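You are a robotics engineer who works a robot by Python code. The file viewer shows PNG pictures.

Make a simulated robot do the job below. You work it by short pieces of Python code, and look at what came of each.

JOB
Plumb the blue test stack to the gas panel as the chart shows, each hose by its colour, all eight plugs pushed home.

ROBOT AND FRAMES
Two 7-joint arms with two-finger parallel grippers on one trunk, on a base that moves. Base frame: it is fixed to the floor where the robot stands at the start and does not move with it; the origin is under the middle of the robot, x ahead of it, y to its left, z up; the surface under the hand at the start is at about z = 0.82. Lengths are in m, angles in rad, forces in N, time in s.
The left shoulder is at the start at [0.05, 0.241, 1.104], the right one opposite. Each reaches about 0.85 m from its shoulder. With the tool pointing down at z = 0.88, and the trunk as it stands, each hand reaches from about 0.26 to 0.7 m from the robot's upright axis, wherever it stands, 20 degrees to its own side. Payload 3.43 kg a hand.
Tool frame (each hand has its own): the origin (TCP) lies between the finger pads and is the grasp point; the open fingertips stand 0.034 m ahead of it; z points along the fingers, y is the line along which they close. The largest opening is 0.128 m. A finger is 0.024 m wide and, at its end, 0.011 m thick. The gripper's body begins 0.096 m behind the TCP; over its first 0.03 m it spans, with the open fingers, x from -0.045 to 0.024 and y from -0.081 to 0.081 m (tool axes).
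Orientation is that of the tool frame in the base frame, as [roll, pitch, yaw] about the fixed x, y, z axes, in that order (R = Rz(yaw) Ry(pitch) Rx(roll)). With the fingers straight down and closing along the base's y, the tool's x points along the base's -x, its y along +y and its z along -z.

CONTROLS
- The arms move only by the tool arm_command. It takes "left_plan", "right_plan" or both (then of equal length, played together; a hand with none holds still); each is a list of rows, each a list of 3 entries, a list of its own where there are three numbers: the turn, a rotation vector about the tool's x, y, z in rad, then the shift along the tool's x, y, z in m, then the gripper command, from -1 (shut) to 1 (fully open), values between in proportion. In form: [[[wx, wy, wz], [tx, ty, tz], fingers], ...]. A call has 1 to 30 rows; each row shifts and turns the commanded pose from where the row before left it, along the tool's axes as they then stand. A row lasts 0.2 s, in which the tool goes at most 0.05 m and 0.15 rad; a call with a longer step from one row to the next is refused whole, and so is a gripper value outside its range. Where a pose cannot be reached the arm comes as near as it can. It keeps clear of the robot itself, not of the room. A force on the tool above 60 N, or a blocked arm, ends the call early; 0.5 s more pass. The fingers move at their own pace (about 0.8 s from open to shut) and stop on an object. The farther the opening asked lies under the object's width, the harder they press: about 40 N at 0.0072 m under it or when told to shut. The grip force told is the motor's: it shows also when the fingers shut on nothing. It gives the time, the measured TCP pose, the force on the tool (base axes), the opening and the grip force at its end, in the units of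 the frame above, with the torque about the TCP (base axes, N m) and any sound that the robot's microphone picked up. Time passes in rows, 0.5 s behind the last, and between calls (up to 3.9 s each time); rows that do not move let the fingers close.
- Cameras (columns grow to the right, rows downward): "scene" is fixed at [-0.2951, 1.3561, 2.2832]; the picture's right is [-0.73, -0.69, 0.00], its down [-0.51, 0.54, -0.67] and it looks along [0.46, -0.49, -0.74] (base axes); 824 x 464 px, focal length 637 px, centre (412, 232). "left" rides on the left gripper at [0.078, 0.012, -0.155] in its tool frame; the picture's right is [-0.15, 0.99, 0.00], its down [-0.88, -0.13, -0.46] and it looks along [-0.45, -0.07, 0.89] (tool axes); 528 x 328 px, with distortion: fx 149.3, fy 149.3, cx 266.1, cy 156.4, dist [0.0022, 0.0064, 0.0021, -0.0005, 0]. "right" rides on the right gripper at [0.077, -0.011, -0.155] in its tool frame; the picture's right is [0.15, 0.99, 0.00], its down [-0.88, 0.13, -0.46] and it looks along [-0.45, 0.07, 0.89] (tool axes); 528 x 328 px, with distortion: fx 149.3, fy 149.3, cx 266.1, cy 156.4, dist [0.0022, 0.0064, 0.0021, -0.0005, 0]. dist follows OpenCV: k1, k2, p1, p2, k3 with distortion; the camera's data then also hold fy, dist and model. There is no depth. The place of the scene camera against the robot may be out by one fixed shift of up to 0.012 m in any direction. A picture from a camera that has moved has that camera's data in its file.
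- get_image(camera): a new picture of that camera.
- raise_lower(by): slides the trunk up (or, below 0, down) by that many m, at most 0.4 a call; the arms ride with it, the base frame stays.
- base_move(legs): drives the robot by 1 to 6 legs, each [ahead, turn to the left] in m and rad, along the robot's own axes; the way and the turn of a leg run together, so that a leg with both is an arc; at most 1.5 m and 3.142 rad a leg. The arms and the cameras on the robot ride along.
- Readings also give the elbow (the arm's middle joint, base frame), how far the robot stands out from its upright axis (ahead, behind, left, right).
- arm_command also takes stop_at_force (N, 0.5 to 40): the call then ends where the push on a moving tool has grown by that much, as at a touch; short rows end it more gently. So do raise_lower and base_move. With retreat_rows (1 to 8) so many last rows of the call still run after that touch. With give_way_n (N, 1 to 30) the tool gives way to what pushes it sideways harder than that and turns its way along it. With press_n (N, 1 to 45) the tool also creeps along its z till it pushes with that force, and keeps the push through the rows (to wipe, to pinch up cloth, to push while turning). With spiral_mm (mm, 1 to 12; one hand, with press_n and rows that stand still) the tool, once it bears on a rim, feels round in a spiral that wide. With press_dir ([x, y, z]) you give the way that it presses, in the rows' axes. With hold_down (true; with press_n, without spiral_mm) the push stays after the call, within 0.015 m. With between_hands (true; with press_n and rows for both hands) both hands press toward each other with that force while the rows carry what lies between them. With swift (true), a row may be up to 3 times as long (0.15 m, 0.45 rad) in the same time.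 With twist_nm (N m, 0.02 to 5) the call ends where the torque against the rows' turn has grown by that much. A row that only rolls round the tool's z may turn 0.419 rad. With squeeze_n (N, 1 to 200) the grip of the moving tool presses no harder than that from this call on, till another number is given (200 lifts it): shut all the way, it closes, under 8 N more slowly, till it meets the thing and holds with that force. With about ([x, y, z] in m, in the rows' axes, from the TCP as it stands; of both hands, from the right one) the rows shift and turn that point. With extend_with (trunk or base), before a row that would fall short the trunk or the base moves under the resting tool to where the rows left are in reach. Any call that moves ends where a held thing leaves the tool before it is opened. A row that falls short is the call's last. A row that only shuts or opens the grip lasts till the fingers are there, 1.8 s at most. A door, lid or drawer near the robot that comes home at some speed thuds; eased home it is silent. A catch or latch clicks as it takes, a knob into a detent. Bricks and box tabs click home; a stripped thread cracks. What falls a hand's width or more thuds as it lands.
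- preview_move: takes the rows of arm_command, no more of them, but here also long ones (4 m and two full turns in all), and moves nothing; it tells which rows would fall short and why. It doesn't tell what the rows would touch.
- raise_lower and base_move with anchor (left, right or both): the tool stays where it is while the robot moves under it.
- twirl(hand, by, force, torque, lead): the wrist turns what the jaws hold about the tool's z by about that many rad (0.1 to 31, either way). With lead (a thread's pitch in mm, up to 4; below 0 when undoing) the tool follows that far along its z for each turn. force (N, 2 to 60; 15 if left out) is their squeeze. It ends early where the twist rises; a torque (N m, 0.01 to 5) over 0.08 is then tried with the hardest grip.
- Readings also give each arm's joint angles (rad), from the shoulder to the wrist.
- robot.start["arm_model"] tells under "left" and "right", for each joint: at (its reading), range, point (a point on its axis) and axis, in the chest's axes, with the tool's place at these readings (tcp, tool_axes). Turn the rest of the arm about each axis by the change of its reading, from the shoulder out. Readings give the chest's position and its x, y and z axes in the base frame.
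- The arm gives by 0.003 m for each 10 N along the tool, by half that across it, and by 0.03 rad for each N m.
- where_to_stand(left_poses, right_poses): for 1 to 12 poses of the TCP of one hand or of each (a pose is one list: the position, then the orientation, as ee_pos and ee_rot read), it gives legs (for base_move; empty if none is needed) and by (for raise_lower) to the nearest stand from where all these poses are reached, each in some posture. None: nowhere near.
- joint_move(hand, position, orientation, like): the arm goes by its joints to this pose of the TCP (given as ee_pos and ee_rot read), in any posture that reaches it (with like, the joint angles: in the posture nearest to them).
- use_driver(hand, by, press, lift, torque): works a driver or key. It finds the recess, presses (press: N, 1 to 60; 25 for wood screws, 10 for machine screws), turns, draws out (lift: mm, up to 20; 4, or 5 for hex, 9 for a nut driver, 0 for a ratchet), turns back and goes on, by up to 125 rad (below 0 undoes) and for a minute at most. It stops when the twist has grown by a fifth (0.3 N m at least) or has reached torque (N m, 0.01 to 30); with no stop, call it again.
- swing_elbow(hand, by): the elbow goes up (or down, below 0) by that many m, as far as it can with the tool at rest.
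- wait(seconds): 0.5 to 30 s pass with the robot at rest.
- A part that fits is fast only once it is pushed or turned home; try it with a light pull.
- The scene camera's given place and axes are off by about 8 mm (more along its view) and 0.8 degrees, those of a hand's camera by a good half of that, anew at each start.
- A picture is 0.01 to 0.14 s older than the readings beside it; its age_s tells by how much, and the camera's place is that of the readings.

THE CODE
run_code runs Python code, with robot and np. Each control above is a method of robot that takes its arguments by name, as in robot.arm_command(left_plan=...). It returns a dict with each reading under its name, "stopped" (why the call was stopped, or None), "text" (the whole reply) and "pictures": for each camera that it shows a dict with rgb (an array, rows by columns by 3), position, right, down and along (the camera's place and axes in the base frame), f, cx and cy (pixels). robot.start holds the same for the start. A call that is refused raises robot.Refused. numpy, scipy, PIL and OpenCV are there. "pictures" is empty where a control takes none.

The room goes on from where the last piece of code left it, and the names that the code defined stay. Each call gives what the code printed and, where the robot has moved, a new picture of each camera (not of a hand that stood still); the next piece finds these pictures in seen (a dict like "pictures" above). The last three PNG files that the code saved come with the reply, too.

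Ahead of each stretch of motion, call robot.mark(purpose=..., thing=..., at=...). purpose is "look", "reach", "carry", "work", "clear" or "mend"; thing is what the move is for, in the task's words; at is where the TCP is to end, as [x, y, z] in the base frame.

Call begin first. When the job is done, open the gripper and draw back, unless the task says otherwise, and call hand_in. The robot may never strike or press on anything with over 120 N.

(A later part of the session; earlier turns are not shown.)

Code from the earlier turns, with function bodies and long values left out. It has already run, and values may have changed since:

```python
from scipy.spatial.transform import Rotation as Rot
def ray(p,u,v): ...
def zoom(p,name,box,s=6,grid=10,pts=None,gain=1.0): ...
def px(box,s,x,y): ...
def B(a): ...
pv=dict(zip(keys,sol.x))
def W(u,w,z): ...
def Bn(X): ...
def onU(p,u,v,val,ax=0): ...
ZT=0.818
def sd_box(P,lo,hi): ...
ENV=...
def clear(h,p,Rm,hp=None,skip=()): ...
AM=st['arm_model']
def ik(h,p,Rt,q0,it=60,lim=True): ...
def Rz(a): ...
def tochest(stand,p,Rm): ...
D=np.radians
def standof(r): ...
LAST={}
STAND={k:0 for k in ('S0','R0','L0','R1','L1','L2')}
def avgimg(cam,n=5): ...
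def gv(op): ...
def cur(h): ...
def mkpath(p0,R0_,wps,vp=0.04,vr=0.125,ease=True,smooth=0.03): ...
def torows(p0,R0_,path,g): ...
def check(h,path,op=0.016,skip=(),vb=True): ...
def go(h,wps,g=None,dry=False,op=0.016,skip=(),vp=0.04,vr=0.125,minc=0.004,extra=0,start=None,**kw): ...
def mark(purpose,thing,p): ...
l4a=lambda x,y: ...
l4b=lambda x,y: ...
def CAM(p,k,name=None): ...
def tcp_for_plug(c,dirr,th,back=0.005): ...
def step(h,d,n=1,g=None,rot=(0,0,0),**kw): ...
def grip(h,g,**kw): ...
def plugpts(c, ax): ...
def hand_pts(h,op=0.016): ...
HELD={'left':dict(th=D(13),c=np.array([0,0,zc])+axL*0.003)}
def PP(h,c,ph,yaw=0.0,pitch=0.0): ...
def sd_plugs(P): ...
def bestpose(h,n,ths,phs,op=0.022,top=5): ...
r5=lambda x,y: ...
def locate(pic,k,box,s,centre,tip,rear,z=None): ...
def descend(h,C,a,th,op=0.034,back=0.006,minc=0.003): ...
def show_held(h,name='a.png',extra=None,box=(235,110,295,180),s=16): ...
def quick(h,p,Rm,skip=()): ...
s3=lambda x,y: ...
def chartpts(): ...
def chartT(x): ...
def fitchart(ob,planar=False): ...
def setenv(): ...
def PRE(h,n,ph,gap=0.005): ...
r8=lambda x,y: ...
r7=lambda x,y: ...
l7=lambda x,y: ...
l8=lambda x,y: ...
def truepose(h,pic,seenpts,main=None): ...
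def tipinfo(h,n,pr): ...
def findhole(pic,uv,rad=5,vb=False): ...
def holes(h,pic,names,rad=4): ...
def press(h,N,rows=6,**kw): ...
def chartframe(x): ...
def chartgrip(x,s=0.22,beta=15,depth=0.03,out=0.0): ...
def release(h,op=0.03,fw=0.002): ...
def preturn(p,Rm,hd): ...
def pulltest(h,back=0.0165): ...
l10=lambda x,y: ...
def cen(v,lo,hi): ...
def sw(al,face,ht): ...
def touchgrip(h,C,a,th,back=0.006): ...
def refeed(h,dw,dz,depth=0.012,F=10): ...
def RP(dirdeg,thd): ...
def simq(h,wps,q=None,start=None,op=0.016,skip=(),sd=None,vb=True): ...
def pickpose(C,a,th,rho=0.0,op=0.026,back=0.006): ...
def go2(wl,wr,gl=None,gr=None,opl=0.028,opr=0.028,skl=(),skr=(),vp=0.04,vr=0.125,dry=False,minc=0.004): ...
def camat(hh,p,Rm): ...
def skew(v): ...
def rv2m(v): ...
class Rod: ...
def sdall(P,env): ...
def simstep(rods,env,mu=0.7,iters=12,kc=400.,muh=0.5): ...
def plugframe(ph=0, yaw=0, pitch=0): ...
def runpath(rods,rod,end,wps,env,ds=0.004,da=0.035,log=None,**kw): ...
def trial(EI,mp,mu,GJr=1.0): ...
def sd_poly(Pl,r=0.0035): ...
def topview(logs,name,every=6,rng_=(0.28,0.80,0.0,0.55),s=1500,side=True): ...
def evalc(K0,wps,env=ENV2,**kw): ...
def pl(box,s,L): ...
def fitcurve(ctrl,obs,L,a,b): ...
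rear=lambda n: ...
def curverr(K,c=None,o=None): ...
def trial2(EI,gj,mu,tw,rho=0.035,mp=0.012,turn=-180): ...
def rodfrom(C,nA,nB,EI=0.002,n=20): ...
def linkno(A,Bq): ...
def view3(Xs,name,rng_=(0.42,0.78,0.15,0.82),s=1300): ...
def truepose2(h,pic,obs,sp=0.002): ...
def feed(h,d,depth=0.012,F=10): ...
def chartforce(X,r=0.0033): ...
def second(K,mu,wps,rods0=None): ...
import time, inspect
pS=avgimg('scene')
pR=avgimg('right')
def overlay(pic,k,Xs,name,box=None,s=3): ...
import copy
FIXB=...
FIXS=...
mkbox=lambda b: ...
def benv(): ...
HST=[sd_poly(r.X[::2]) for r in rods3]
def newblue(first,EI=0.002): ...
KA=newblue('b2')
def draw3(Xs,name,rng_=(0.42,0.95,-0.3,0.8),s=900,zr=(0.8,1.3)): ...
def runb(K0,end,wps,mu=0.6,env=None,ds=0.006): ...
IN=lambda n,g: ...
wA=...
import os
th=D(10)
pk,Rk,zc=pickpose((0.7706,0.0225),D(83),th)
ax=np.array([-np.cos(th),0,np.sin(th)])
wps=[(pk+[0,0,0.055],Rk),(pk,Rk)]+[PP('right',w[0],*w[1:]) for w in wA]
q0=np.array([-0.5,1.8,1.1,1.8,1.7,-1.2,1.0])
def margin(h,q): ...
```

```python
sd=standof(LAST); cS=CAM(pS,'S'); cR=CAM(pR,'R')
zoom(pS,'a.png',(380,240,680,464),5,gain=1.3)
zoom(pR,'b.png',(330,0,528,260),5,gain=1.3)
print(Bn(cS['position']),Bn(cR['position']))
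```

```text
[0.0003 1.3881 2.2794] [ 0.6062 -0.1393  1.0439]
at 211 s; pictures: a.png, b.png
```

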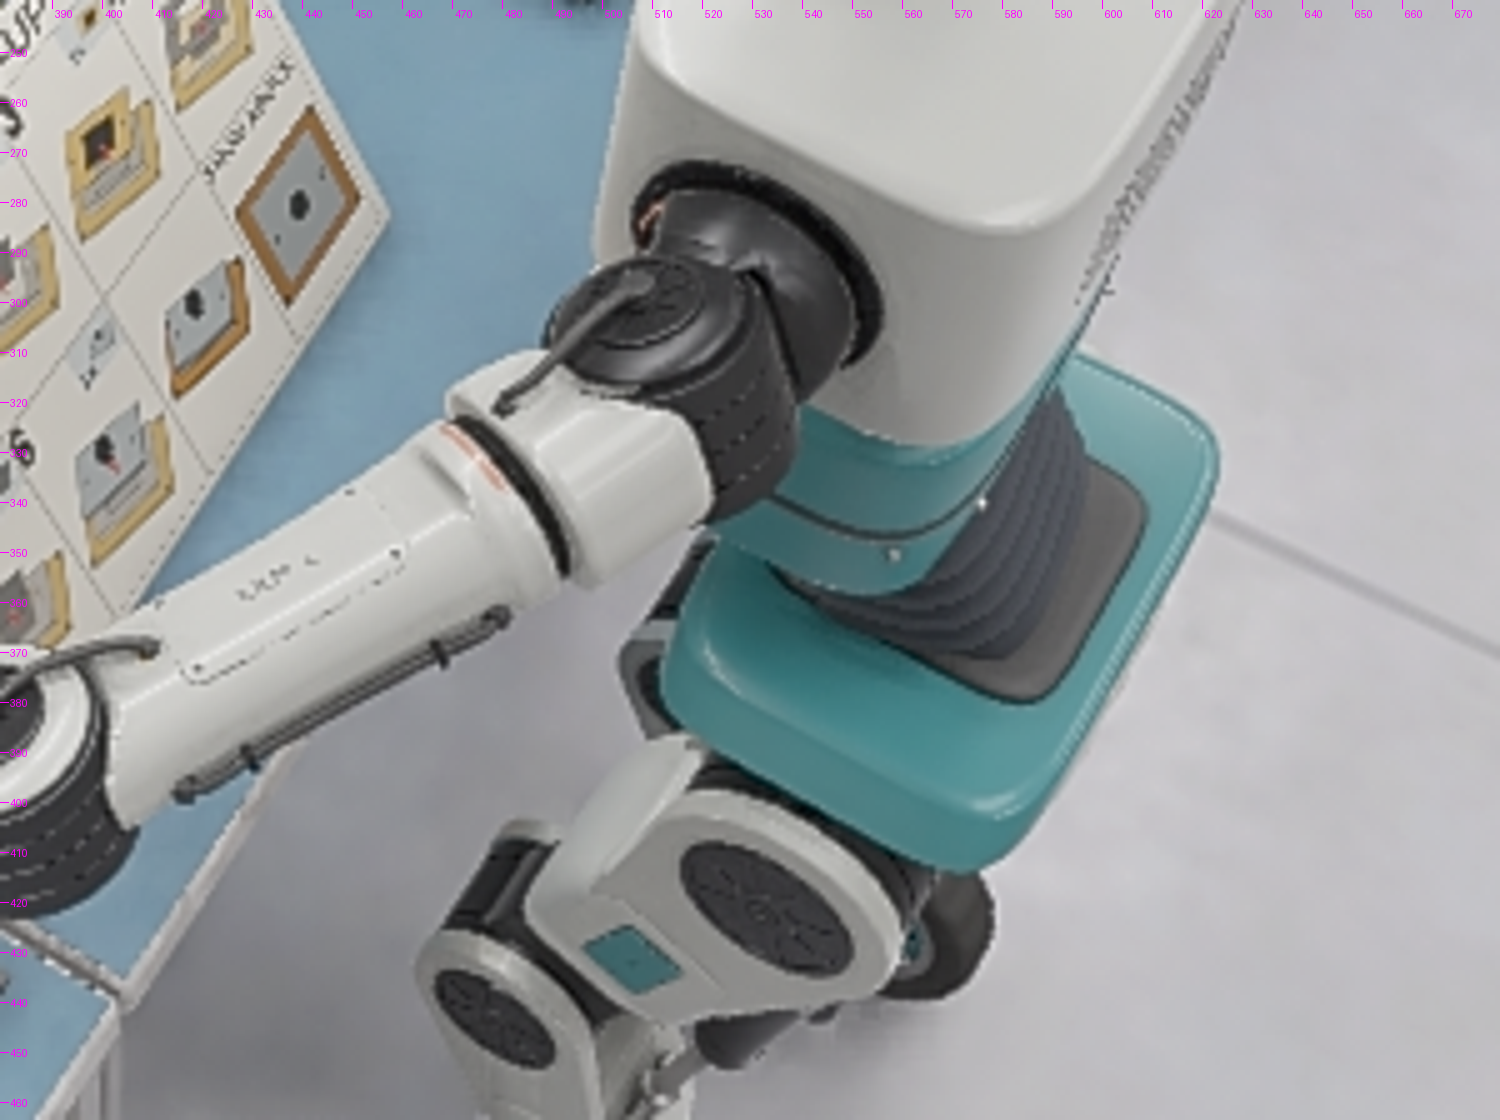

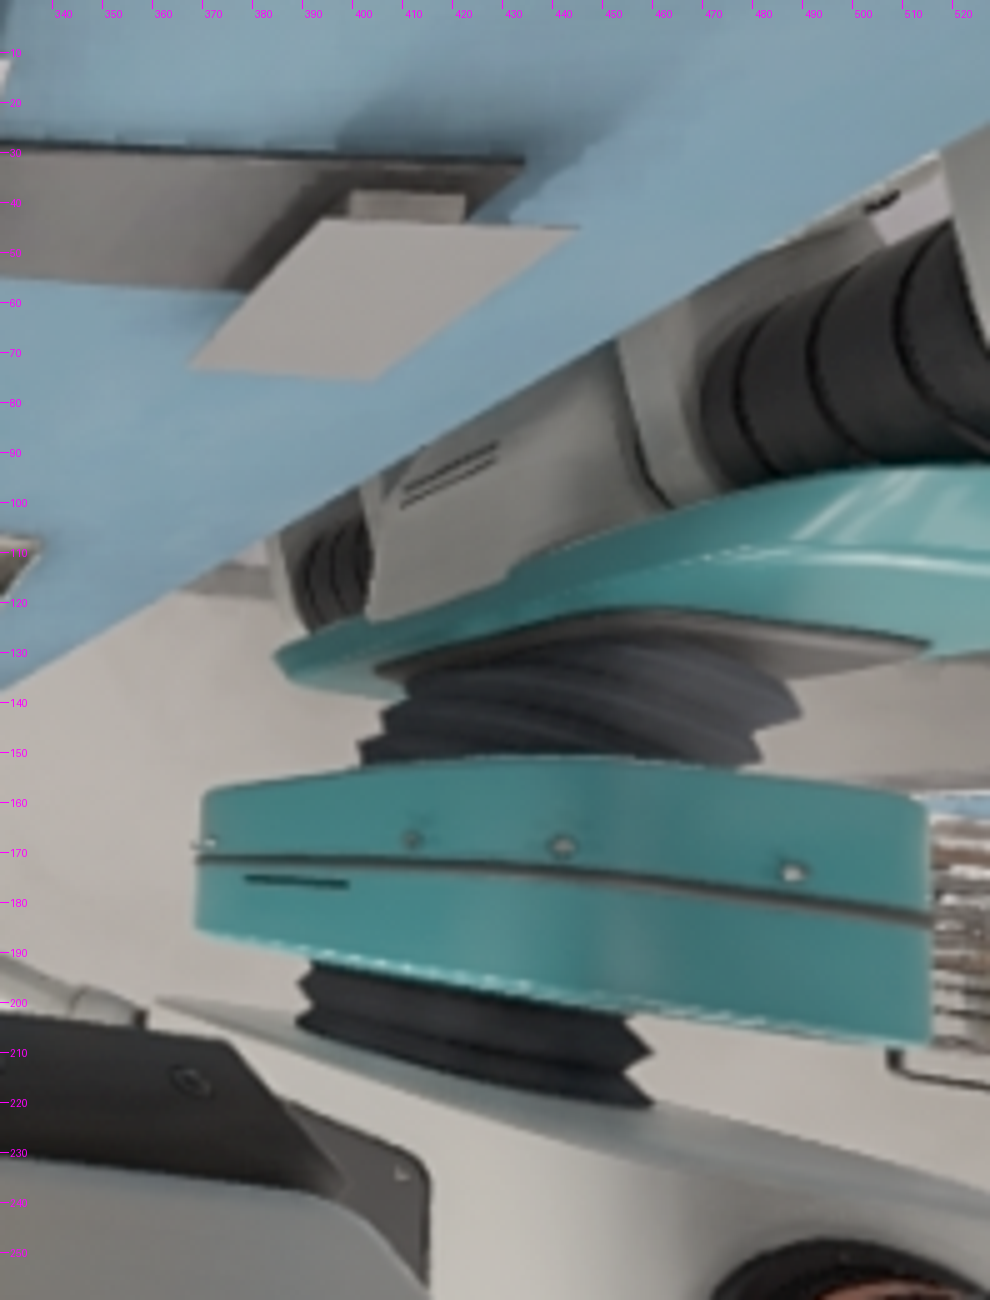

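```python
def toR(p): return Rz(sd[2]).T@(np.array(p)-[sd[0],sd[1],0])
bS=(380,240,680,464); bR=(330,0,528,260)
for z in (0.68,0.72,0.76,0.80,0.84):
    print(z,[np.round(toR(onU(cS,*px(bS,5,*q),z,2))[:2],3) for q in [(995,802),(1203,455),(708,652),(1030,697),(1143,515)]])
print('right cam, hip plate top: far front corner, grey pad front-left, front-right, rear-right')
for z in (0.72,0.76,0.80,0.84):
    print(z,[np.round(toR(onU(cR,*px(bR,5,*q),z,2))[:2],3) for q in [(290,680),(875,552),(375,668),(660,608),(925,645)]])
print('waist band')
for z in (0.84,0.88,0.92,0.96):
    print(z,[np.round(toR(onU(cS,*px(bS,5,*q),z,2))[:2],3) for q in [(895,553),(983,503)]],[np.round(toR(onU(cR,*px(bR,5,*q),z,2))[:2],3) for q in [(208,843),(412,838),(562,846),(792,873)]])
print('hip hub / knee hub, on lateral planes')
for y in (0.24,0.27,0.30):
    o=[]
    for q in [(765,908),(495,1017)]:
        oo,dd=ray(cS,*px(bS,5,*q)); oo=toR(Bn(oo)); dd=Rz(sd[2]).T@Bn(dd); o.append(np.round(oo+dd*(y-oo[1])/dd[1],3))
    print(y,o)
```

```text
0.68 [array([-0.115,  0.03 ]), array([-0.121, -0.251]), array([0.059, 0.038]), array([-0.104, -0.041]), array([-0.109, -0.191])]
0.72 [array([-0.117,  0.054]), array([-0.123, -0.22 ]), array([0.052, 0.062]), array([-0.106, -0.015]), array([-0.111, -0.161])]
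0.76 [array([-0.119,  0.078]), array([-0.125, -0.189]), array([0.046, 0.085]), array([-0.108,  0.01 ]), array([-0.113, -0.132])]
0.8 [array([-0.121,  0.102]), array([-0.127, -0.158]), array([0.04 , 0.109]), array([-0.111,  0.036]), array([-0.115, -0.102])]
0.84 [array([-0.123,  0.126]), array([-0.129, -0.127]), array([0.033, 0.133]), array([-0.113,  0.062]), array([-0.117, -0.073])]
right cam, hip plate top: far front corner, grey pad front-left, front-right, rear-right
0.72 [array([-0.223,  0.496]), array([-0.278,  0.062]), array([-0.256,  0.412]), array([-0.286,  0.178]), array([-0.512,  0.197])]
0.76 [array([-0.131,  0.374]), array([-0.18 , -0.006]), array([-0.161,  0.3  ]), array([-0.187,  0.096]), array([-0.385,  0.113])]
0.8 [array([-0.04 ,  0.253]), array([-0.082, -0.074]), array([-0.065,  0.189]), array([-0.088,  0.014]), array([-0.258,  0.028])]
0.84 [array([0.051, 0.131]), array([ 0.016, -0.142]), array([0.03 , 0.078]), array([ 0.011, -0.069]), array([-0.131, -0.057])]
waist band
0.84 [array([-0.02 ,  0.024]), array([-0.044, -0.031])] [array([-0.866,  1.599]), array([-0.812,  0.96 ]), array([-0.913,  0.812]), array([-1.2  ,  0.772])]
0.88 [array([-0.024,  0.051]), array([-0.049, -0.002])] [array([-0.594,  1.19 ]), array([-0.552,  0.676]), array([-0.633,  0.557]), array([-0.864,  0.525])]
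0.92 [array([-0.029,  0.078]), array([-0.053,  0.026])] [array([-0.323,  0.78 ]), array([-0.291,  0.392]), array([-0.352,  0.302]), array([-0.527,  0.278])]
0.96 [array([-0.034,  0.105]), array([-0.057,  0.055])] [array([-0.052,  0.371]), array([-0.03 ,  0.108]), array([-0.072,  0.047]), array([-0.19 ,  0.031])]
hip hub / knee hub, on lateral planes
0.24 [array([-0.055,  0.24 ,  0.837]), array([0.067, 0.24 , 0.558])]
0.27 [array([-0.061,  0.27 ,  0.895]), array([0.056, 0.27 , 0.626])]
0.3 [array([-0.066,  0.3  ,  0.952]), array([0.046, 0.3  , 0.695])]
at 211 s; pictures: none, as the robot has not moved
```

```python
t0=time.time()
b2c=(0.7706,0.0225)
wA2=[((0.775,0.0225,0.88),0,83,0),((0.82,0.06,1.05),0,83,-20),((0.78,0.17,1.18),-15,80,-25),((0.70,0.33,1.22),-30,70,-20),((0.685,0.50,1.18),-30,45,-10),((0.68,0.60,1.08),-15,20,-5),((0.685,0.606,1.0),-5,5,0),(IN('AIRIN',0.008),-3,0,0),(IN('AIRIN',-0.018),-3,0,0)]
KA2,log=runb(KA,'A',wA2); draw3([l[0] for l in log[::12]]+[KA2.X],'a.png'); print(time.time()-t0)
wF=[((0.775,0.0225,0.88),0,83,0),((0.80,0.06,1.02),-20,83,-10),((0.74,0.16,1.06),-50,60,-10),((0.69,0.24,1.0),-65,25,-5),(IN('AIR',0.008),-65,0,0),(IN('AIR',-0.018),-65,0,0)]
KF,log=runb(KA,'A',wF); draw3([l[0] for l in log[::8]]+[KF.X],'b.png'); print(time.time()-t0)
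```

```text
[0.775 0.022 0.88 ] (0, 83, 0) other [0.831 0.015 0.827] [0.09 1.   0.04] plate 0.085 F [-0.  -0.1 -0.3] chart [0. 0. 0.] max 0.0
[0.82 0.06 1.05] (0, 83, -20) other [0.86  0.065 0.827] [ 0.21  0.98 -0.02] plate 0.057 F [-0.1 -0.1 -0.4] chart [0. 0. 0.] max 0.0
[0.78 0.17 1.18] (-15, 80, -25) other [0.856 0.093 0.837] [ 0.8   0.34 -0.49] plate 0.091 F [-0.1 -0.  -0.4] chart [0. 0. 0.] max 0.0
[0.7  0.33 1.22] (-30, 70, -20) other [0.835 0.143 0.839] [ 0.72 -0.4  -0.57] plate 0.089 F [ 0.  -0.  -0.5] chart [0. 0. 0.] max 0.0
[0.685 0.5   1.18 ] (-30, 45, -10) other [0.801 0.174 0.839] [ 0.69 -0.45 -0.57] plate 0.104 F [ 0.1 -0.3 -0.7] chart [0. 0. 0.] max 0.0
[0.68 0.6  1.08] (-15, 20, -5) other [0.752 0.184 0.835] [ 0.38 -0.82 -0.44] plate 0.09 F [ 0.2 -0.5 -0.5] chart [0. 0. 0.] max 0.0
[0.685 0.606 1.   ] (-5, 5, 0) other [0.748 0.191 0.831] [ 0.38 -0.87 -0.31] plate 0.09 F [ 0.4 -0.3 -0.1] chart [0. 0. 0.] max 0.0
[0.696 0.606 0.946] (-3, 0, 0) other [0.743 0.203 0.83 ] [ 0.42 -0.86 -0.28] plate 0.091 F [ 0.2 -0.4 -0.1] chart [0. 0. 0.] max 0.0
[0.722 0.606 0.946] (-3, 0, 0) other [0.742 0.205 0.83 ] [ 0.4  -0.87 -0.28] plate 0.093 F [-1.3 -0.3 -0.1] chart [0. 0. 0.] max 0.0
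11.891949892044067
[0.775 0.022 0.88 ] (0, 83, 0) other [0.831 0.015 0.827] [0.09 1.   0.04] plate 0.085 F [-0.  -0.1 -0.3] chart [0. 0. 0.] max 0.0
[0.8  0.06 1.02] (-20, 83, -10) other [0.856 0.053 0.827] [0.41 0.91 0.01] plate 0.046 F [-0.1 -0.1 -0.4] chart [0. 0. 0.] max 0.0
[0.74 0.16 1.06] (-50, 60, -10) other [0.867 0.064 0.827] [ 0.97  0.24 -0.02] plate 0.003 F [  7.8 -15.2  -6.4] chart [0. 0. 0.] max 0.0
[0.69 0.24 1.  ] (-65, 25, -5) other [0.865 0.067 0.827] [1.   0.05 0.01] plate 0.002 F [ 0.  -0.5 -0.6] chart [0. 0. 0.] max 0.0
[0.691 0.276 0.945] (-65, 0, 0) other [0.864 0.068 0.827] [0.99 0.14 0.04] plate 0.001 F [-0.  -1.2 -0.7] chart [0. 0. 0.] max 0.0
[0.717 0.276 0.945] (-65, 0, 0) other [0.864 0.069 0.827] [0.98 0.2  0.04] plate 0.001 F [-0.1 -1.  -0.6] chart [0. 0. 0.] max 0.0
16.831042289733887
at 211 s; pictures: a.png, b.png
```

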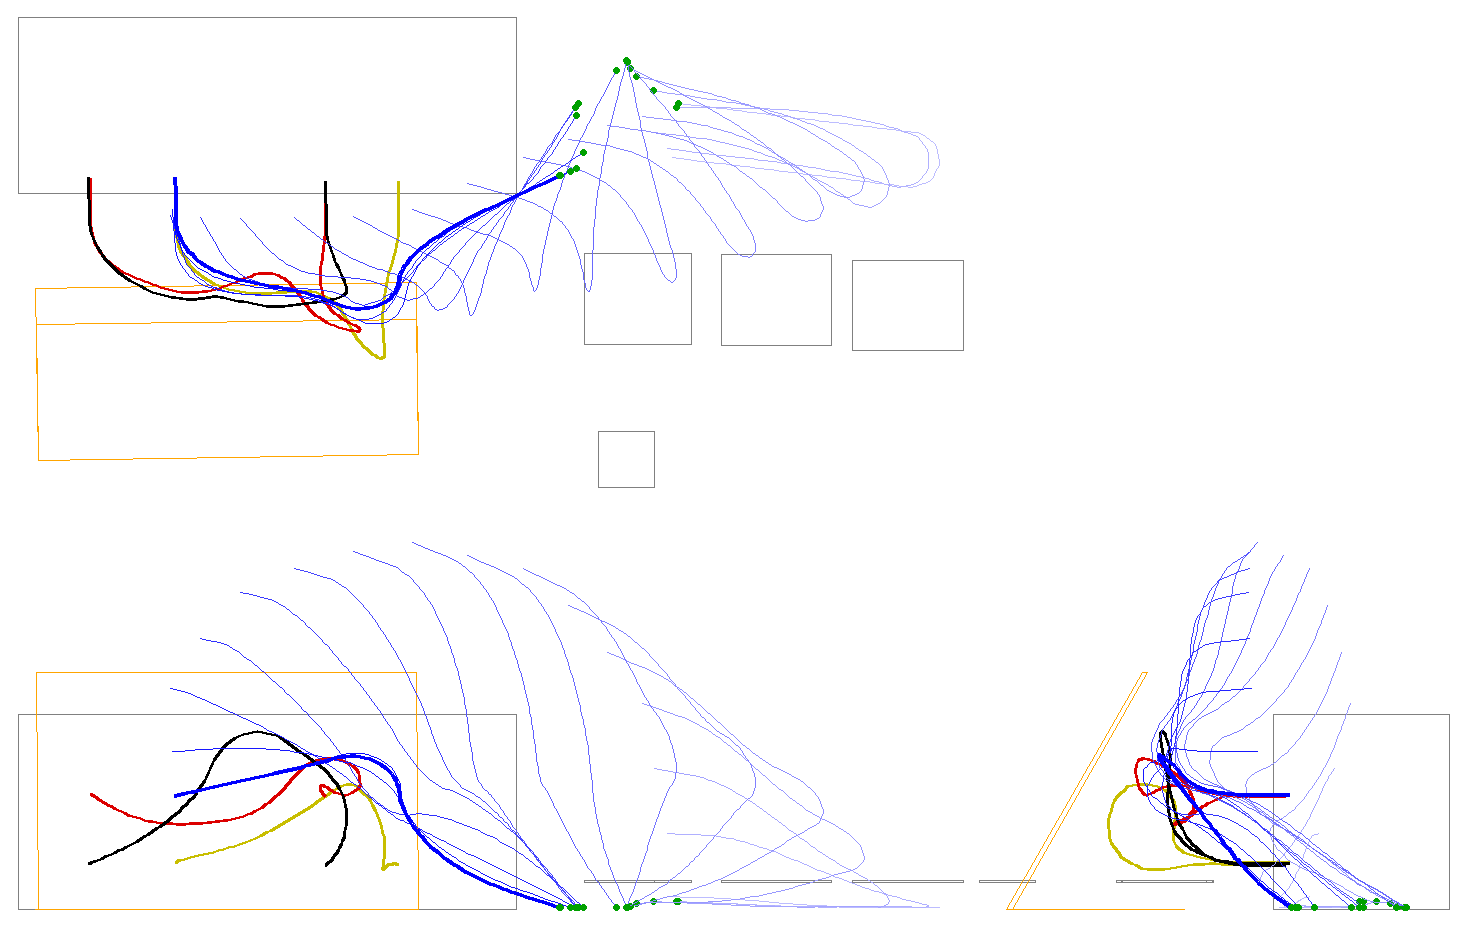

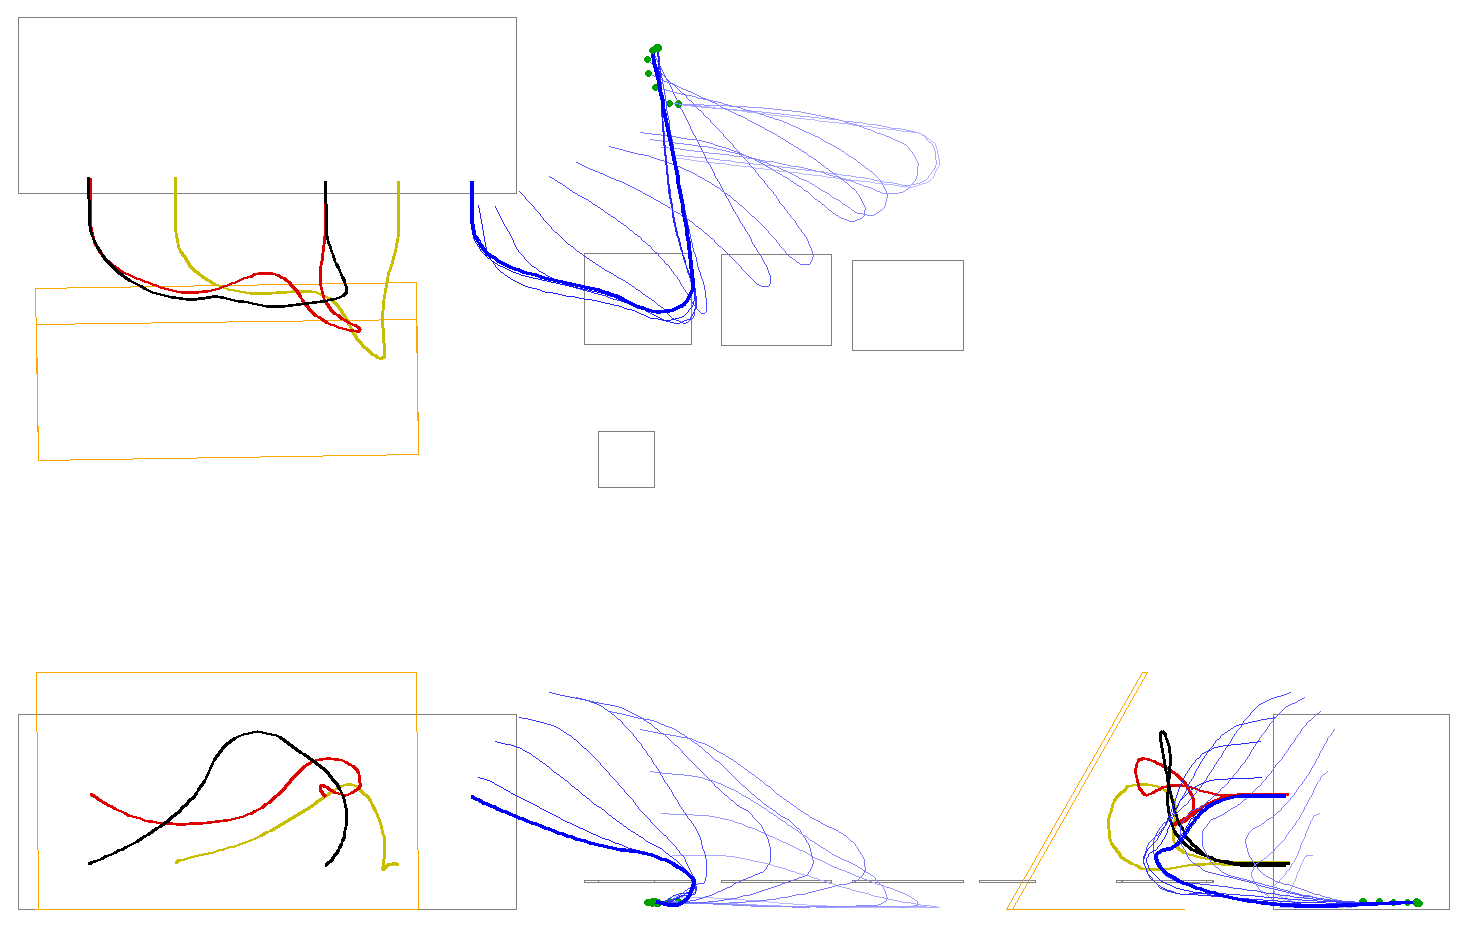

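```python
t0=time.time()
w1=[((0.775,0.0225,0.88),0,83,0),((0.82,0.06,1.05),0,83,-20),((0.80,0.12,1.22),0,75,-35),((0.76,0.20,1.33),0,50,-40),((0.74,0.27,1.33),0,40,-40)]
Kh,log1=runb(KA,'A',w1)
w2=[((0.74,0.30,1.26),0,40,-40),((0.72,0.42,1.20),-10,40,-30),((0.70,0.54,1.13),-10,30,-15),((0.685,0.60,1.04),-5,10,-5),(IN('AIRIN',0.008),-3,0,0),(IN('AIRIN',-0.018),-3,0,0)]
KA3,log=runb(Kh,'A',w2); draw3([l[0] for l in (log1+log)[::12]]+[KA3.X],'a.png',zr=(0.8,1.4)); print(time.time()-t0)
```

```text
[0.775 0.022 0.88 ] (0, 83, 0) other [0.831 0.015 0.827] [0.09 1.   0.04] plate 0.085 F [-0.  -0.1 -0.3] chart [0. 0. 0.] max 0.0
[0.82 0.06 1.05] (0, 83, -20) other [0.86  0.065 0.827] [ 0.21  0.98 -0.02] plate 0.057 F [-0.1 -0.1 -0.4] chart [0. 0. 0.] max 0.0
[0.8  0.12 1.22] (0, 75, -35) other [0.858 0.086 0.841] [ 0.56  0.53 -0.64] plate 0.094 F [-0.1 -0.  -0.4] chart [0. 0. 0.] max 0.0
[0.76 0.2  1.33] (0, 50, -40) other [0.806 0.111 0.85 ] [ 0.37 -0.13 -0.92] plate 0.127 F [ 0.2 -0.4 -1.2] chart [0. 0. 0.] max 0.0
[0.74 0.27 1.33] (0, 40, -40) other [0.749 0.165 0.851] [ 0.28 -0.23 -0.93] plate 0.08 F [ 0.  -0.  -0.6] chart [0. 0. 0.] max 0.0
[0.74 0.3  1.26] (0, 40, -40) other [0.743 0.173 0.844] [ 0.49 -0.48 -0.73] plate 0.072 F [-0.   0.  -0.4] chart [0. 0. 0.] max 0.0
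[0.72 0.42 1.2 ] (-10, 40, -30) other [0.746 0.183 0.835] [ 0.42 -0.8  -0.43] plate 0.072 F [ 0.  -0.  -0.5] chart [0. 0. 0.] max 0.0
[0.7  0.54 1.13] (-10, 30, -15) other [0.746 0.194 0.831] [ 0.37 -0.88 -0.31] plate 0.084 F [ 0.2 -0.2 -0.3] chart [0. 0. 0.] max 0.0
[0.685 0.6   1.04 ] (-5, 10, -5) other [0.745 0.193 0.83 ] [ 0.35 -0.9  -0.26] plate 0.09 F [ 0.2 -0.8 -0.4] chart [0. 0. 0.] max 0.0
[0.696 0.606 0.946] (-3, 0, 0) other [0.744 0.2   0.83 ] [ 0.38 -0.88 -0.27] plate 0.09 F [ 0.2 -0.4 -0.1] chart [0. 0. 0.] max 0.0
[0.722 0.606 0.946] (-3, 0, 0) other [0.742 0.205 0.83 ] [ 0.39 -0.88 -0.27] plate 0.092 F [-1.3 -0.4 -0.1] chart [0. 0. 0.] max 0.0
12.139467239379883
at 211 s; pictures: a.png
```

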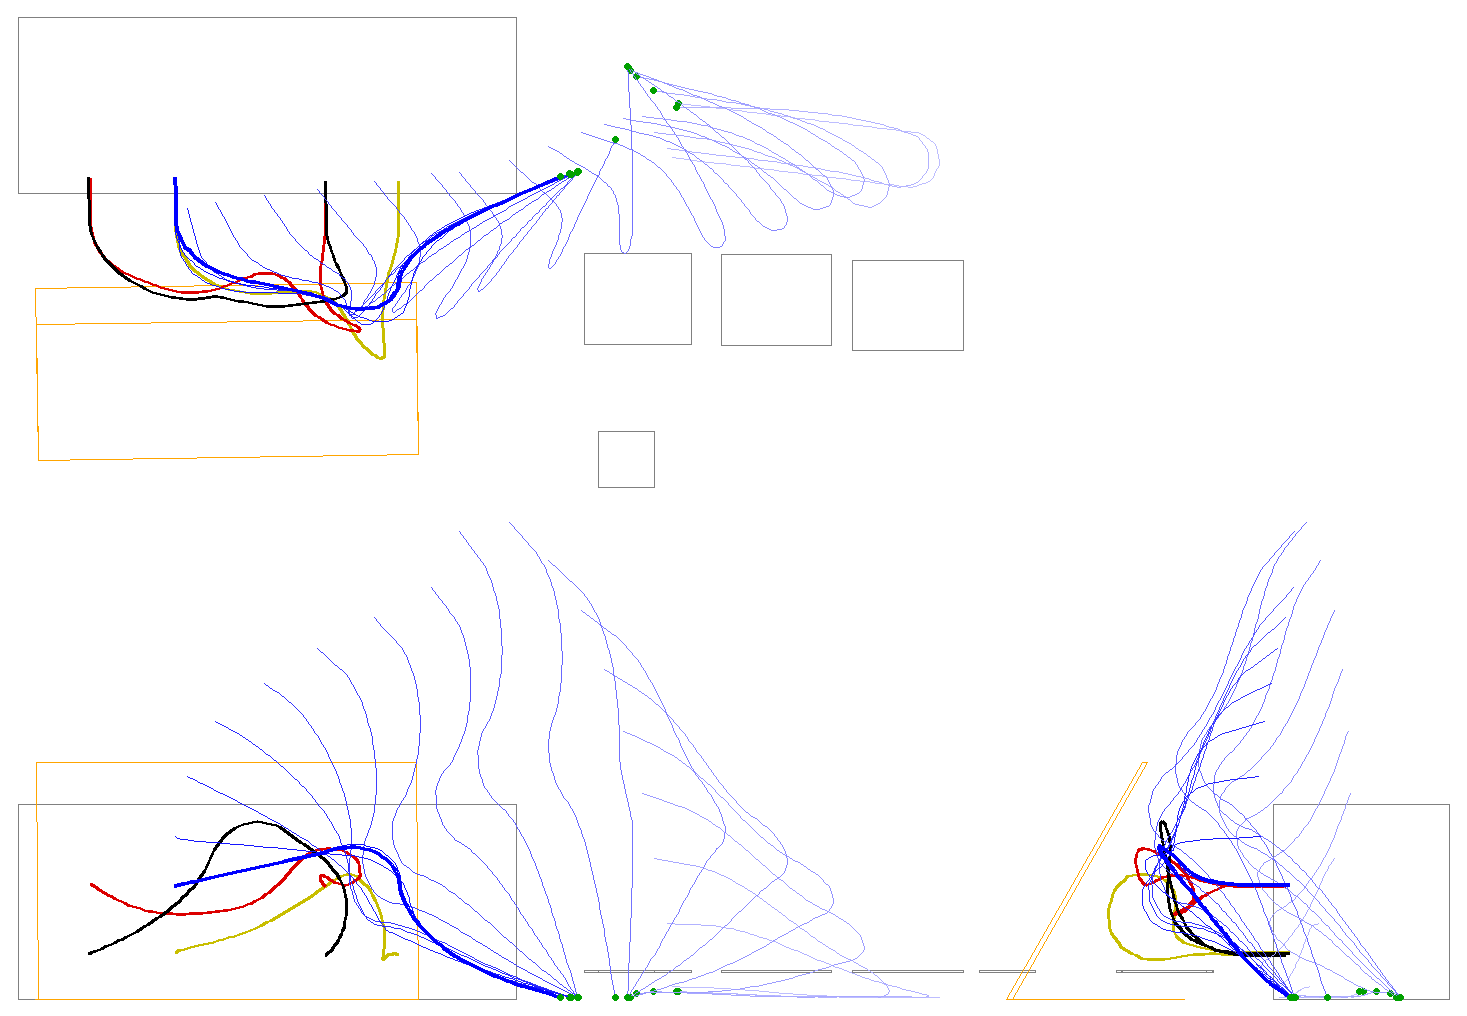

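```python
def gpose(C,a,th,rho,zc=0.031,back=0.006):
    a=np.array(a,float); a/=np.linalg.norm(a); up=np.array([0,0,1.])-a*a[2]; up/=np.linalg.norm(up)
    up=Rot.from_rotvec(a*D(rho)).apply(up); d=up*np.cos(D(th))-a*np.sin(D(th)); z=-d
    x=-a-z*(-a@z); x/=np.linalg.norm(x); Rm=np.stack([x,np.cross(z,x),z],1)
    return np.array(C)-a*back-z*zc,Rm
ENV['fixture']=lambda P:np.minimum.reduce([sd_box(P,*b) for b in FIXB+FIXS+[((0.41,0.07,0.8),(0.6,0.13,0.826)),((0.37,-0.3,0.8),(0.55,0.045,0.87))]])
def gsearch(C,a,op=0.026,top=4,ths=range(-10,31,5),rhos=range(-30,31,5)):
    hp=hand_pts('right',op); L=[]
    for th in ths:
        best=[]
        for rho in rhos:
            p,Rm=gpose(C,a,th,rho); low=(hp['fing']@Rm.T+p)[:,2].min()-ZT
            if low<-0.0012: continue
            c=clear('right',p,Rm,hp,skip=[('fing','table')])[0]; best.append((round(c[0],3),th,rho,round(low,4),c[1],c[2]))
        if best: L.append(max(best))
    print(np.round(C,3),np.round(a,2)); [print('   ',l) for l in L]
gsearch((0.742,0.205,0.831),(0.39,-0.88,-0.27))
gsearch((0.68,0.21,0.831),(0.3,-0.9,-0.27))
gsearch((0.65,0.21,0.831),(0.2,-0.93,-0.27))
for th_ in (-10,-5,0,5,10): bestpose('right','AIR',[th_],range(-90,1,10),op=0.024,top=3)
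t0=time.time()
w1=[((0.775,0.0225,0.88),0,83,0),((0.82,0.06,1.05),0,83,-20),((0.80,0.13,1.22),0,75,-35),((0.73,0.24,1.36),0,50,-45),((0.64,0.28,1.37),0,40,-45)]
Kh,log1=runb(KA,'A',w1)
w2=[((0.65,0.28,1.31),0,40,-45),((0.72,0.32,1.26),0,45,-40),((0.72,0.42,1.20),-10,45,-30),((0.70,0.54,1.13),-10,30,-15),((0.685,0.60,1.04),-5,10,-5),(IN('AIRIN',0.008),-3,0,0),(IN('AIRIN',-0.018),-3,0,0)]
KA3,log=runb(Kh,'A',w2); draw3([l[0] for l in (log1+log)[::12]]+[KA3.X],'a.png',zr=(0.8,1.4)); print(time.time()-t0)
```

```text
[0.742 0.205 0.831] [ 0.39 -0.88 -0.27]
    (-0.003, -10, 15, np.float64(-0.0003), 'fing', 'house')
    (-0.003, -5, 15, np.float64(0.0006), 'fing', 'house')
    (-0.003, 0, 20, np.float64(-0.0005), 'fing', 'house')
    (-0.003, 5, 20, np.float64(0.0004), 'fing', 'house')
    (-0.002, 10, 25, np.float64(-0.0006), 'fing', 'house')
    (-0.005, 15, 25, np.float64(0.0004), 'body', 'house')
    (-0.008, 20, 25, np.float64(0.0003), 'body', 'house')
    (-0.008, 25, 25, np.float64(-0.0007), 'body', 'house')
    (-0.017, 30, 20, np.float64(0.0001), 'body', 'house')
[0.68  0.21  0.831] [ 0.3  -0.9  -0.27]
    (0.027, -10, 10, np.float64(0.0017), 'fing', 'fixture')
    (0.029, -5, 15, np.float64(0.0005), 'fing', 'fixture')
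    (0.032, 0, 20, np.float64(-0.0005), 'fing', 'fixture')
    (0.033, 5, 20, np.float64(0.0004), 'fing', 'house')
    (0.034, 10, 25, np.float64(-0.0006), 'fing', 'house')
    (0.034, 15, 25, np.float64(0.0004), 'fing', 'house')
    (0.033, 20, 25, np.float64(0.0003), 'cam', 'chart')
    (0.019, 25, 15, np.float64(0.0029), 'cam', 'chart')
    (0.017, 30, 15, np.float64(0.0019), 'cam', 'chart')
[0.65  0.21  0.831] [ 0.2  -0.93 -0.27]
    (0.032, -10, 0, np.float64(0.0058), 'body', 'house')
    (0.034, -5, 10, np.float64(0.0025), 'fing', 'fixture')
    (0.038, 0, 10, np.float64(0.0034), 'fing', 'fixture')
    (0.041, 5, 15, np.float64(0.0024), 'fing', 'fixture')
    (0.044, 10, 25, np.float64(-0.0006), 'fing', 'fixture')
    (0.038, 15, 25, np.float64(0.0004), 'cam', 'chart')
    (0.021, 20, 5, np.float64(0.0078), 'cam', 'chart')
    (0.019, 25, 0, np.float64(0.0088), 'body', 'house')
    (0.021, 30, 0, np.float64(0.0079), 'body', 'house')
AIR [(0.052, -10, -80, 'body', 'fixture'), (0.0398, -10, -70, 'body', 'house'), (0.032, -10, -90, 'body', 'fixture')]
AIR [(0.0488, -5, -80, 'body', 'fixture'), (0.0433, -5, -70, 'body', 'house'), (0.0326, -5, -60, 'body', 'house')]
AIR [(0.0478, 0, -80, 'body', 'fixture'), (0.0459, 0, -70, 'body', 'house'), (0.0352, 0, -60, 'body', 'house')]
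AIR [(0.0486, 5, -70, 'body', 'house'), (0.0473, 5, -80, 'body', 'fixture'), (0.0382, 5, -60, 'body', 'house')]
AIR [(0.0526, 10, -70, 'body', 'house'), (0.0467, 10, -80, 'body', 'fixture'), (0.043, 10, -60, 'body', 'house')]
[0.775 0.022 0.88 ] (0, 83, 0) other [0.831 0.015 0.827] [0.09 1.   0.04] plate 0.085 F [-0.  -0.1 -0.3] chart [0. 0. 0.] max 0.0
[0.82 0.06 1.05] (0, 83, -20) other [0.86  0.065 0.827] [ 0.21  0.98 -0.02] plate 0.057 F [-0.1 -0.1 -0.4] chart [0. 0. 0.] max 0.0
[0.8  0.13 1.22] (0, 75, -35) other [0.858 0.088 0.841] [ 0.59  0.49 -0.64] plate 0.094 F [-0.1 -0.  -0.4] chart [0. 0. 0.] max 0.0
[0.73 0.24 1.36] (0, 50, -45) other [0.747 0.159 0.868] [ 0.24 -0.12 -0.96] plate 0.081 F [ 0.  -0.  -0.6] chart [0. 0. 0.] max 0.0
[0.64 0.28 1.37] (0, 40, -45) other [0.645 0.2   0.878] [ 0.22 -0.16 -0.96] plate 0.036 F [ 0.  -0.  -0.6] chart [0. 0. 0.] max 0.0
[0.65 0.28 1.31] (0, 40, -45) other [0.637 0.204 0.85 ] [ 0.32 -0.19 -0.93] plate 0.046 F [-0.   0.  -0.5] chart [0. 0. 0.] max 0.0
[0.72 0.32 1.26] (0, 45, -40) other [0.641 0.213 0.847] [ 0.21 -0.51 -0.83] plate 0.051 F [-0.1  0.1 -0.4] chart [ 0.    0.01 -0.  ] max 0.17
[0.72 0.42 1.2 ] (-10, 45, -30) other [0.641 0.215 0.843] [ 0.27 -0.65 -0.71] plate 0.052 F [-0.  -0.  -0.3] chart [ 0.01  0.06 -0.04] max 0.48
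[0.7  0.54 1.13] (-10, 30, -15) other [0.639 0.216 0.84 ] [ 0.4  -0.69 -0.6 ] plate 0.051 F [-0.2 -0.4 -0.2] chart [ 0.12  0.18 -0.35] max 0.41
[0.685 0.6   1.04 ] (-5, 10, -5) other [0.63  0.221 0.842] [ 0.51 -0.57 -0.64] plate 0.051 F [-1.3 -3.2  1.3] chart [ 0.05  1.24 -2.58] max 2.86
[0.696 0.606 0.946] (-3, 0, 0) other [0.59  0.239 0.844] [ 0.46 -0.51 -0.73] plate 0.06 F [-1.2 -3.9  1.7] chart [ 2.01  0.29 -1.15] max 3.0
[0.722 0.606 0.946] (-3, 0, 0) other [0.582 0.24  0.845] [ 0.44 -0.49 -0.75] plate 0.077 F [-2.9 -3.7  1.4] chart [ 2.22  0.38 -1.27] max 2.72
10.685115098953247
at 211 s; pictures: a.png
```

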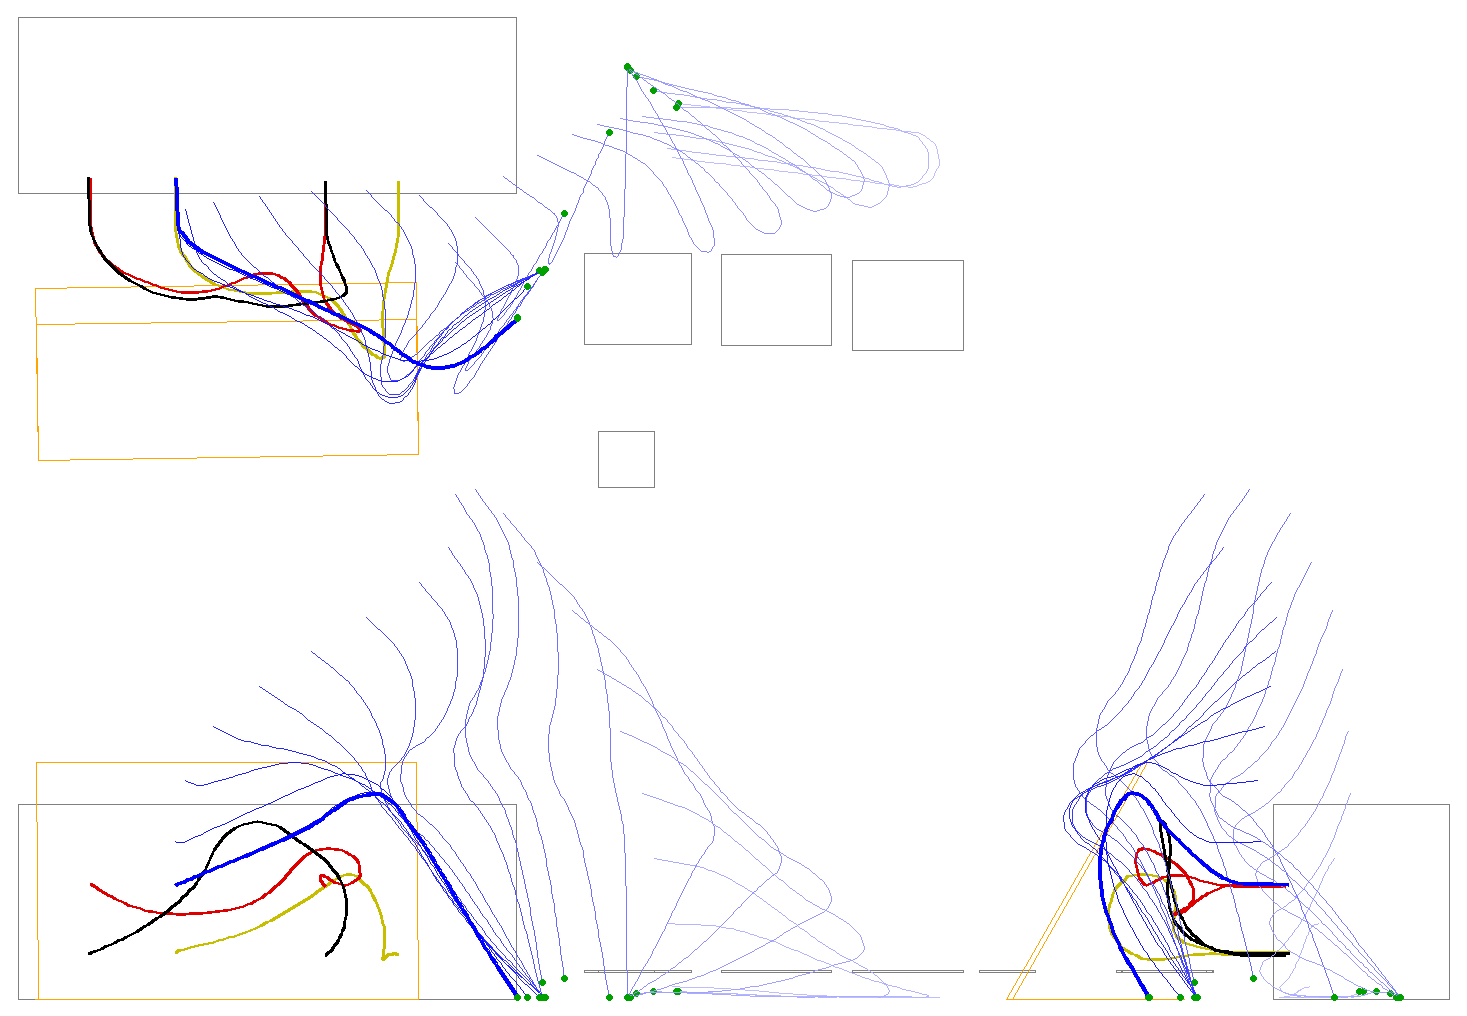

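```python
t0=time.time()
w0=[((0.775,0.0225,0.88),0,83,0),((0.82,0.06,1.05),0,83,-20),((0.80,0.13,1.22),0,65,-40)]
K0h,log0=runb(KA,'A',w0)
def tryA(ws,name,K=None,lg=None,**kw):
    K_,log=runb(K or K0h,'A',ws+[(IN('AIRIN',0.008),-3,0,0),(IN('AIRIN',-0.018),-3,0,0)],**kw); draw3([l[0] for l in ((lg or log0)+log)[::12]]+[K_.X],name,zr=(0.8,1.42)); print(round(time.time()-t0)); return K_,log
KA4,l4=tryA([((0.75,0.20,1.36),0,30,-60),((0.705,0.25,1.38),0,10,-65),((0.72,0.30,1.30),0,10,-60),((0.74,0.42,1.21),-5,20,-45),((0.71,0.54,1.13),-10,25,-25),((0.69,0.60,1.04),-5,10,-8)],'a.png')
KA5,l5=tryA([((0.76,0.22,1.36),0,40,-50),((0.70,0.27,1.37),0,30,-50),((0.71,0.28,1.30),0,30,-50),((0.76,0.31,1.20),0,40,-45),((0.73,0.42,1.16),-10,45,-30),((0.70,0.54,1.11),-10,35,-15),((0.69,0.60,1.04),-5,10,-5)],'b.png')
```

```text
[0.775 0.022 0.88 ] (0, 83, 0) other [0.831 0.015 0.827] [0.09 1.   0.04] plate 0.085 F [-0.  -0.1 -0.3] chart [0. 0. 0.] max 0.0
[0.82 0.06 1.05] (0, 83, -20) other [0.86  0.065 0.827] [ 0.21  0.98 -0.02] plate 0.057 F [-0.1 -0.1 -0.4] chart [0. 0. 0.] max 0.0
[0.8  0.13 1.22] (0, 65, -40) other [0.856 0.09  0.84 ] [ 0.68  0.41 -0.61] plate 0.093 F [-0.1 -0.  -0.4] chart [0. 0. 0.] max 0.0
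[0.75 0.2  1.36] (0, 30, -60) other [0.769 0.124 0.857] [ 0.21 -0.2  -0.96] plate 0.099 F [  3.6  -3.8 -10.8] chart [0. 0. 0.] max 0.0
[0.705 0.25  1.38 ] (0, 10, -65) other [0.692 0.182 0.877] [ 0.09 -0.26 -0.96] plate 0.035 F [ 0.  -0.  -0.6] chart [0. 0. 0.] max 0.0
[0.72 0.3  1.3 ] (0, 10, -60) other [0.687 0.208 0.847] [ 0.13 -0.54 -0.83] plate 0.036 F [-0.   0.  -0.5] chart [0. 0. 0.] max 0.0
[0.74 0.42 1.21] (-5, 20, -45) other [0.688 0.216 0.838] [ 0.12 -0.84 -0.53] plate 0.053 F [ 0.1 -0.1 -0.1] chart [0. 0. 0.] max 0.0
[0.71 0.54 1.13] (-10, 25, -25) other [0.688 0.215 0.839] [ 0.13 -0.82 -0.55] plate 0.053 F [ 0.2 -0.   0.3] chart [0. 0. 0.] max 0.0
[0.69 0.6  1.04] (-5, 10, -8) other [0.704 0.214 0.832] [-0.32 -0.89 -0.32] plate 0.052 F [ 0.3  0.  -0. ] chart [0. 0. 0.] max 0.0
[0.696 0.606 0.946] (-3, 0, 0) other [0.723 0.22  0.832] [-0.18 -0.93 -0.32] plate 0.052 F [ 0.3 -0.3  0. ] chart [0. 0. 0.] max 0.0
[0.722 0.606 0.946] (-3, 0, 0) other [0.725 0.221 0.832] [-0.14 -0.94 -0.32] plate 0.072 F [-1.4 -0.5  0. ] chart [0. 0. 0.] max 0.0
14
[0.76 0.22 1.36] (0, 40, -50) other [0.769 0.141 0.864] [ 0.22 -0.17 -0.96] plate 0.101 F [ 0.  -0.  -0.6] chart [0. 0. 0.] max 0.0
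[0.7  0.27 1.37] (0, 30, -50) other [0.695 0.192 0.875] [ 0.18 -0.2  -0.96] plate 0.048 F [ 0.  -0.  -0.6] chart [0. 0. 0.] max 0.0
[0.71 0.28 1.3 ] (0, 30, -50) other [0.687 0.203 0.849] [ 0.32 -0.32 -0.89] plate 0.049 F [-0.   0.  -0.4] chart [0. 0. 0.] max 0.0
[0.76 0.31 1.2 ] (0, 40, -45) other [0.683 0.209 0.841] [ 0.51 -0.57 -0.64] plate 0.054 F [-0.1  0.  -0.3] chart [ 0.01  0.04 -0.01] max 0.59
[0.73 0.42 1.16] (-10, 45, -30) other [0.687 0.209 0.836] [ 0.55 -0.7  -0.46] plate 0.057 F [-0.  -0.1 -0.3] chart [-0.    0.16 -0.  ] max 0.39
[0.7  0.54 1.11] (-10, 35, -15) other [0.702 0.214 0.83 ] [ 0.2  -0.94 -0.28] plate 0.058 F [ 0.1 -0.2 -0.3] chart [-0.13 -0.    0.07] max 0.93
[0.69 0.6  1.04] (-5, 10, -5) other [0.702 0.214 0.83 ] [ 0.26 -0.93 -0.27] plate 0.059 F [-0.  -0.8 -0.3] chart [-0.25  0.5  -0.07] max 1.38
[0.696 0.606 0.946] (-3, 0, 0) other [0.704 0.223 0.83 ] [ 0.25 -0.93 -0.28] plate 0.061 F [ 0.3 -0.2 -0.2] chart [0. 0. 0.] max 1.13
[0.722 0.606 0.946] (-3, 0, 0) other [0.705 0.224 0.83 ] [ 0.23 -0.93 -0.27] plate 0.068 F [-1.3 -0.2 -0.2] chart [0. 0. 0.] max 0.0
22
at 211 s; pictures: a.png, b.png
```

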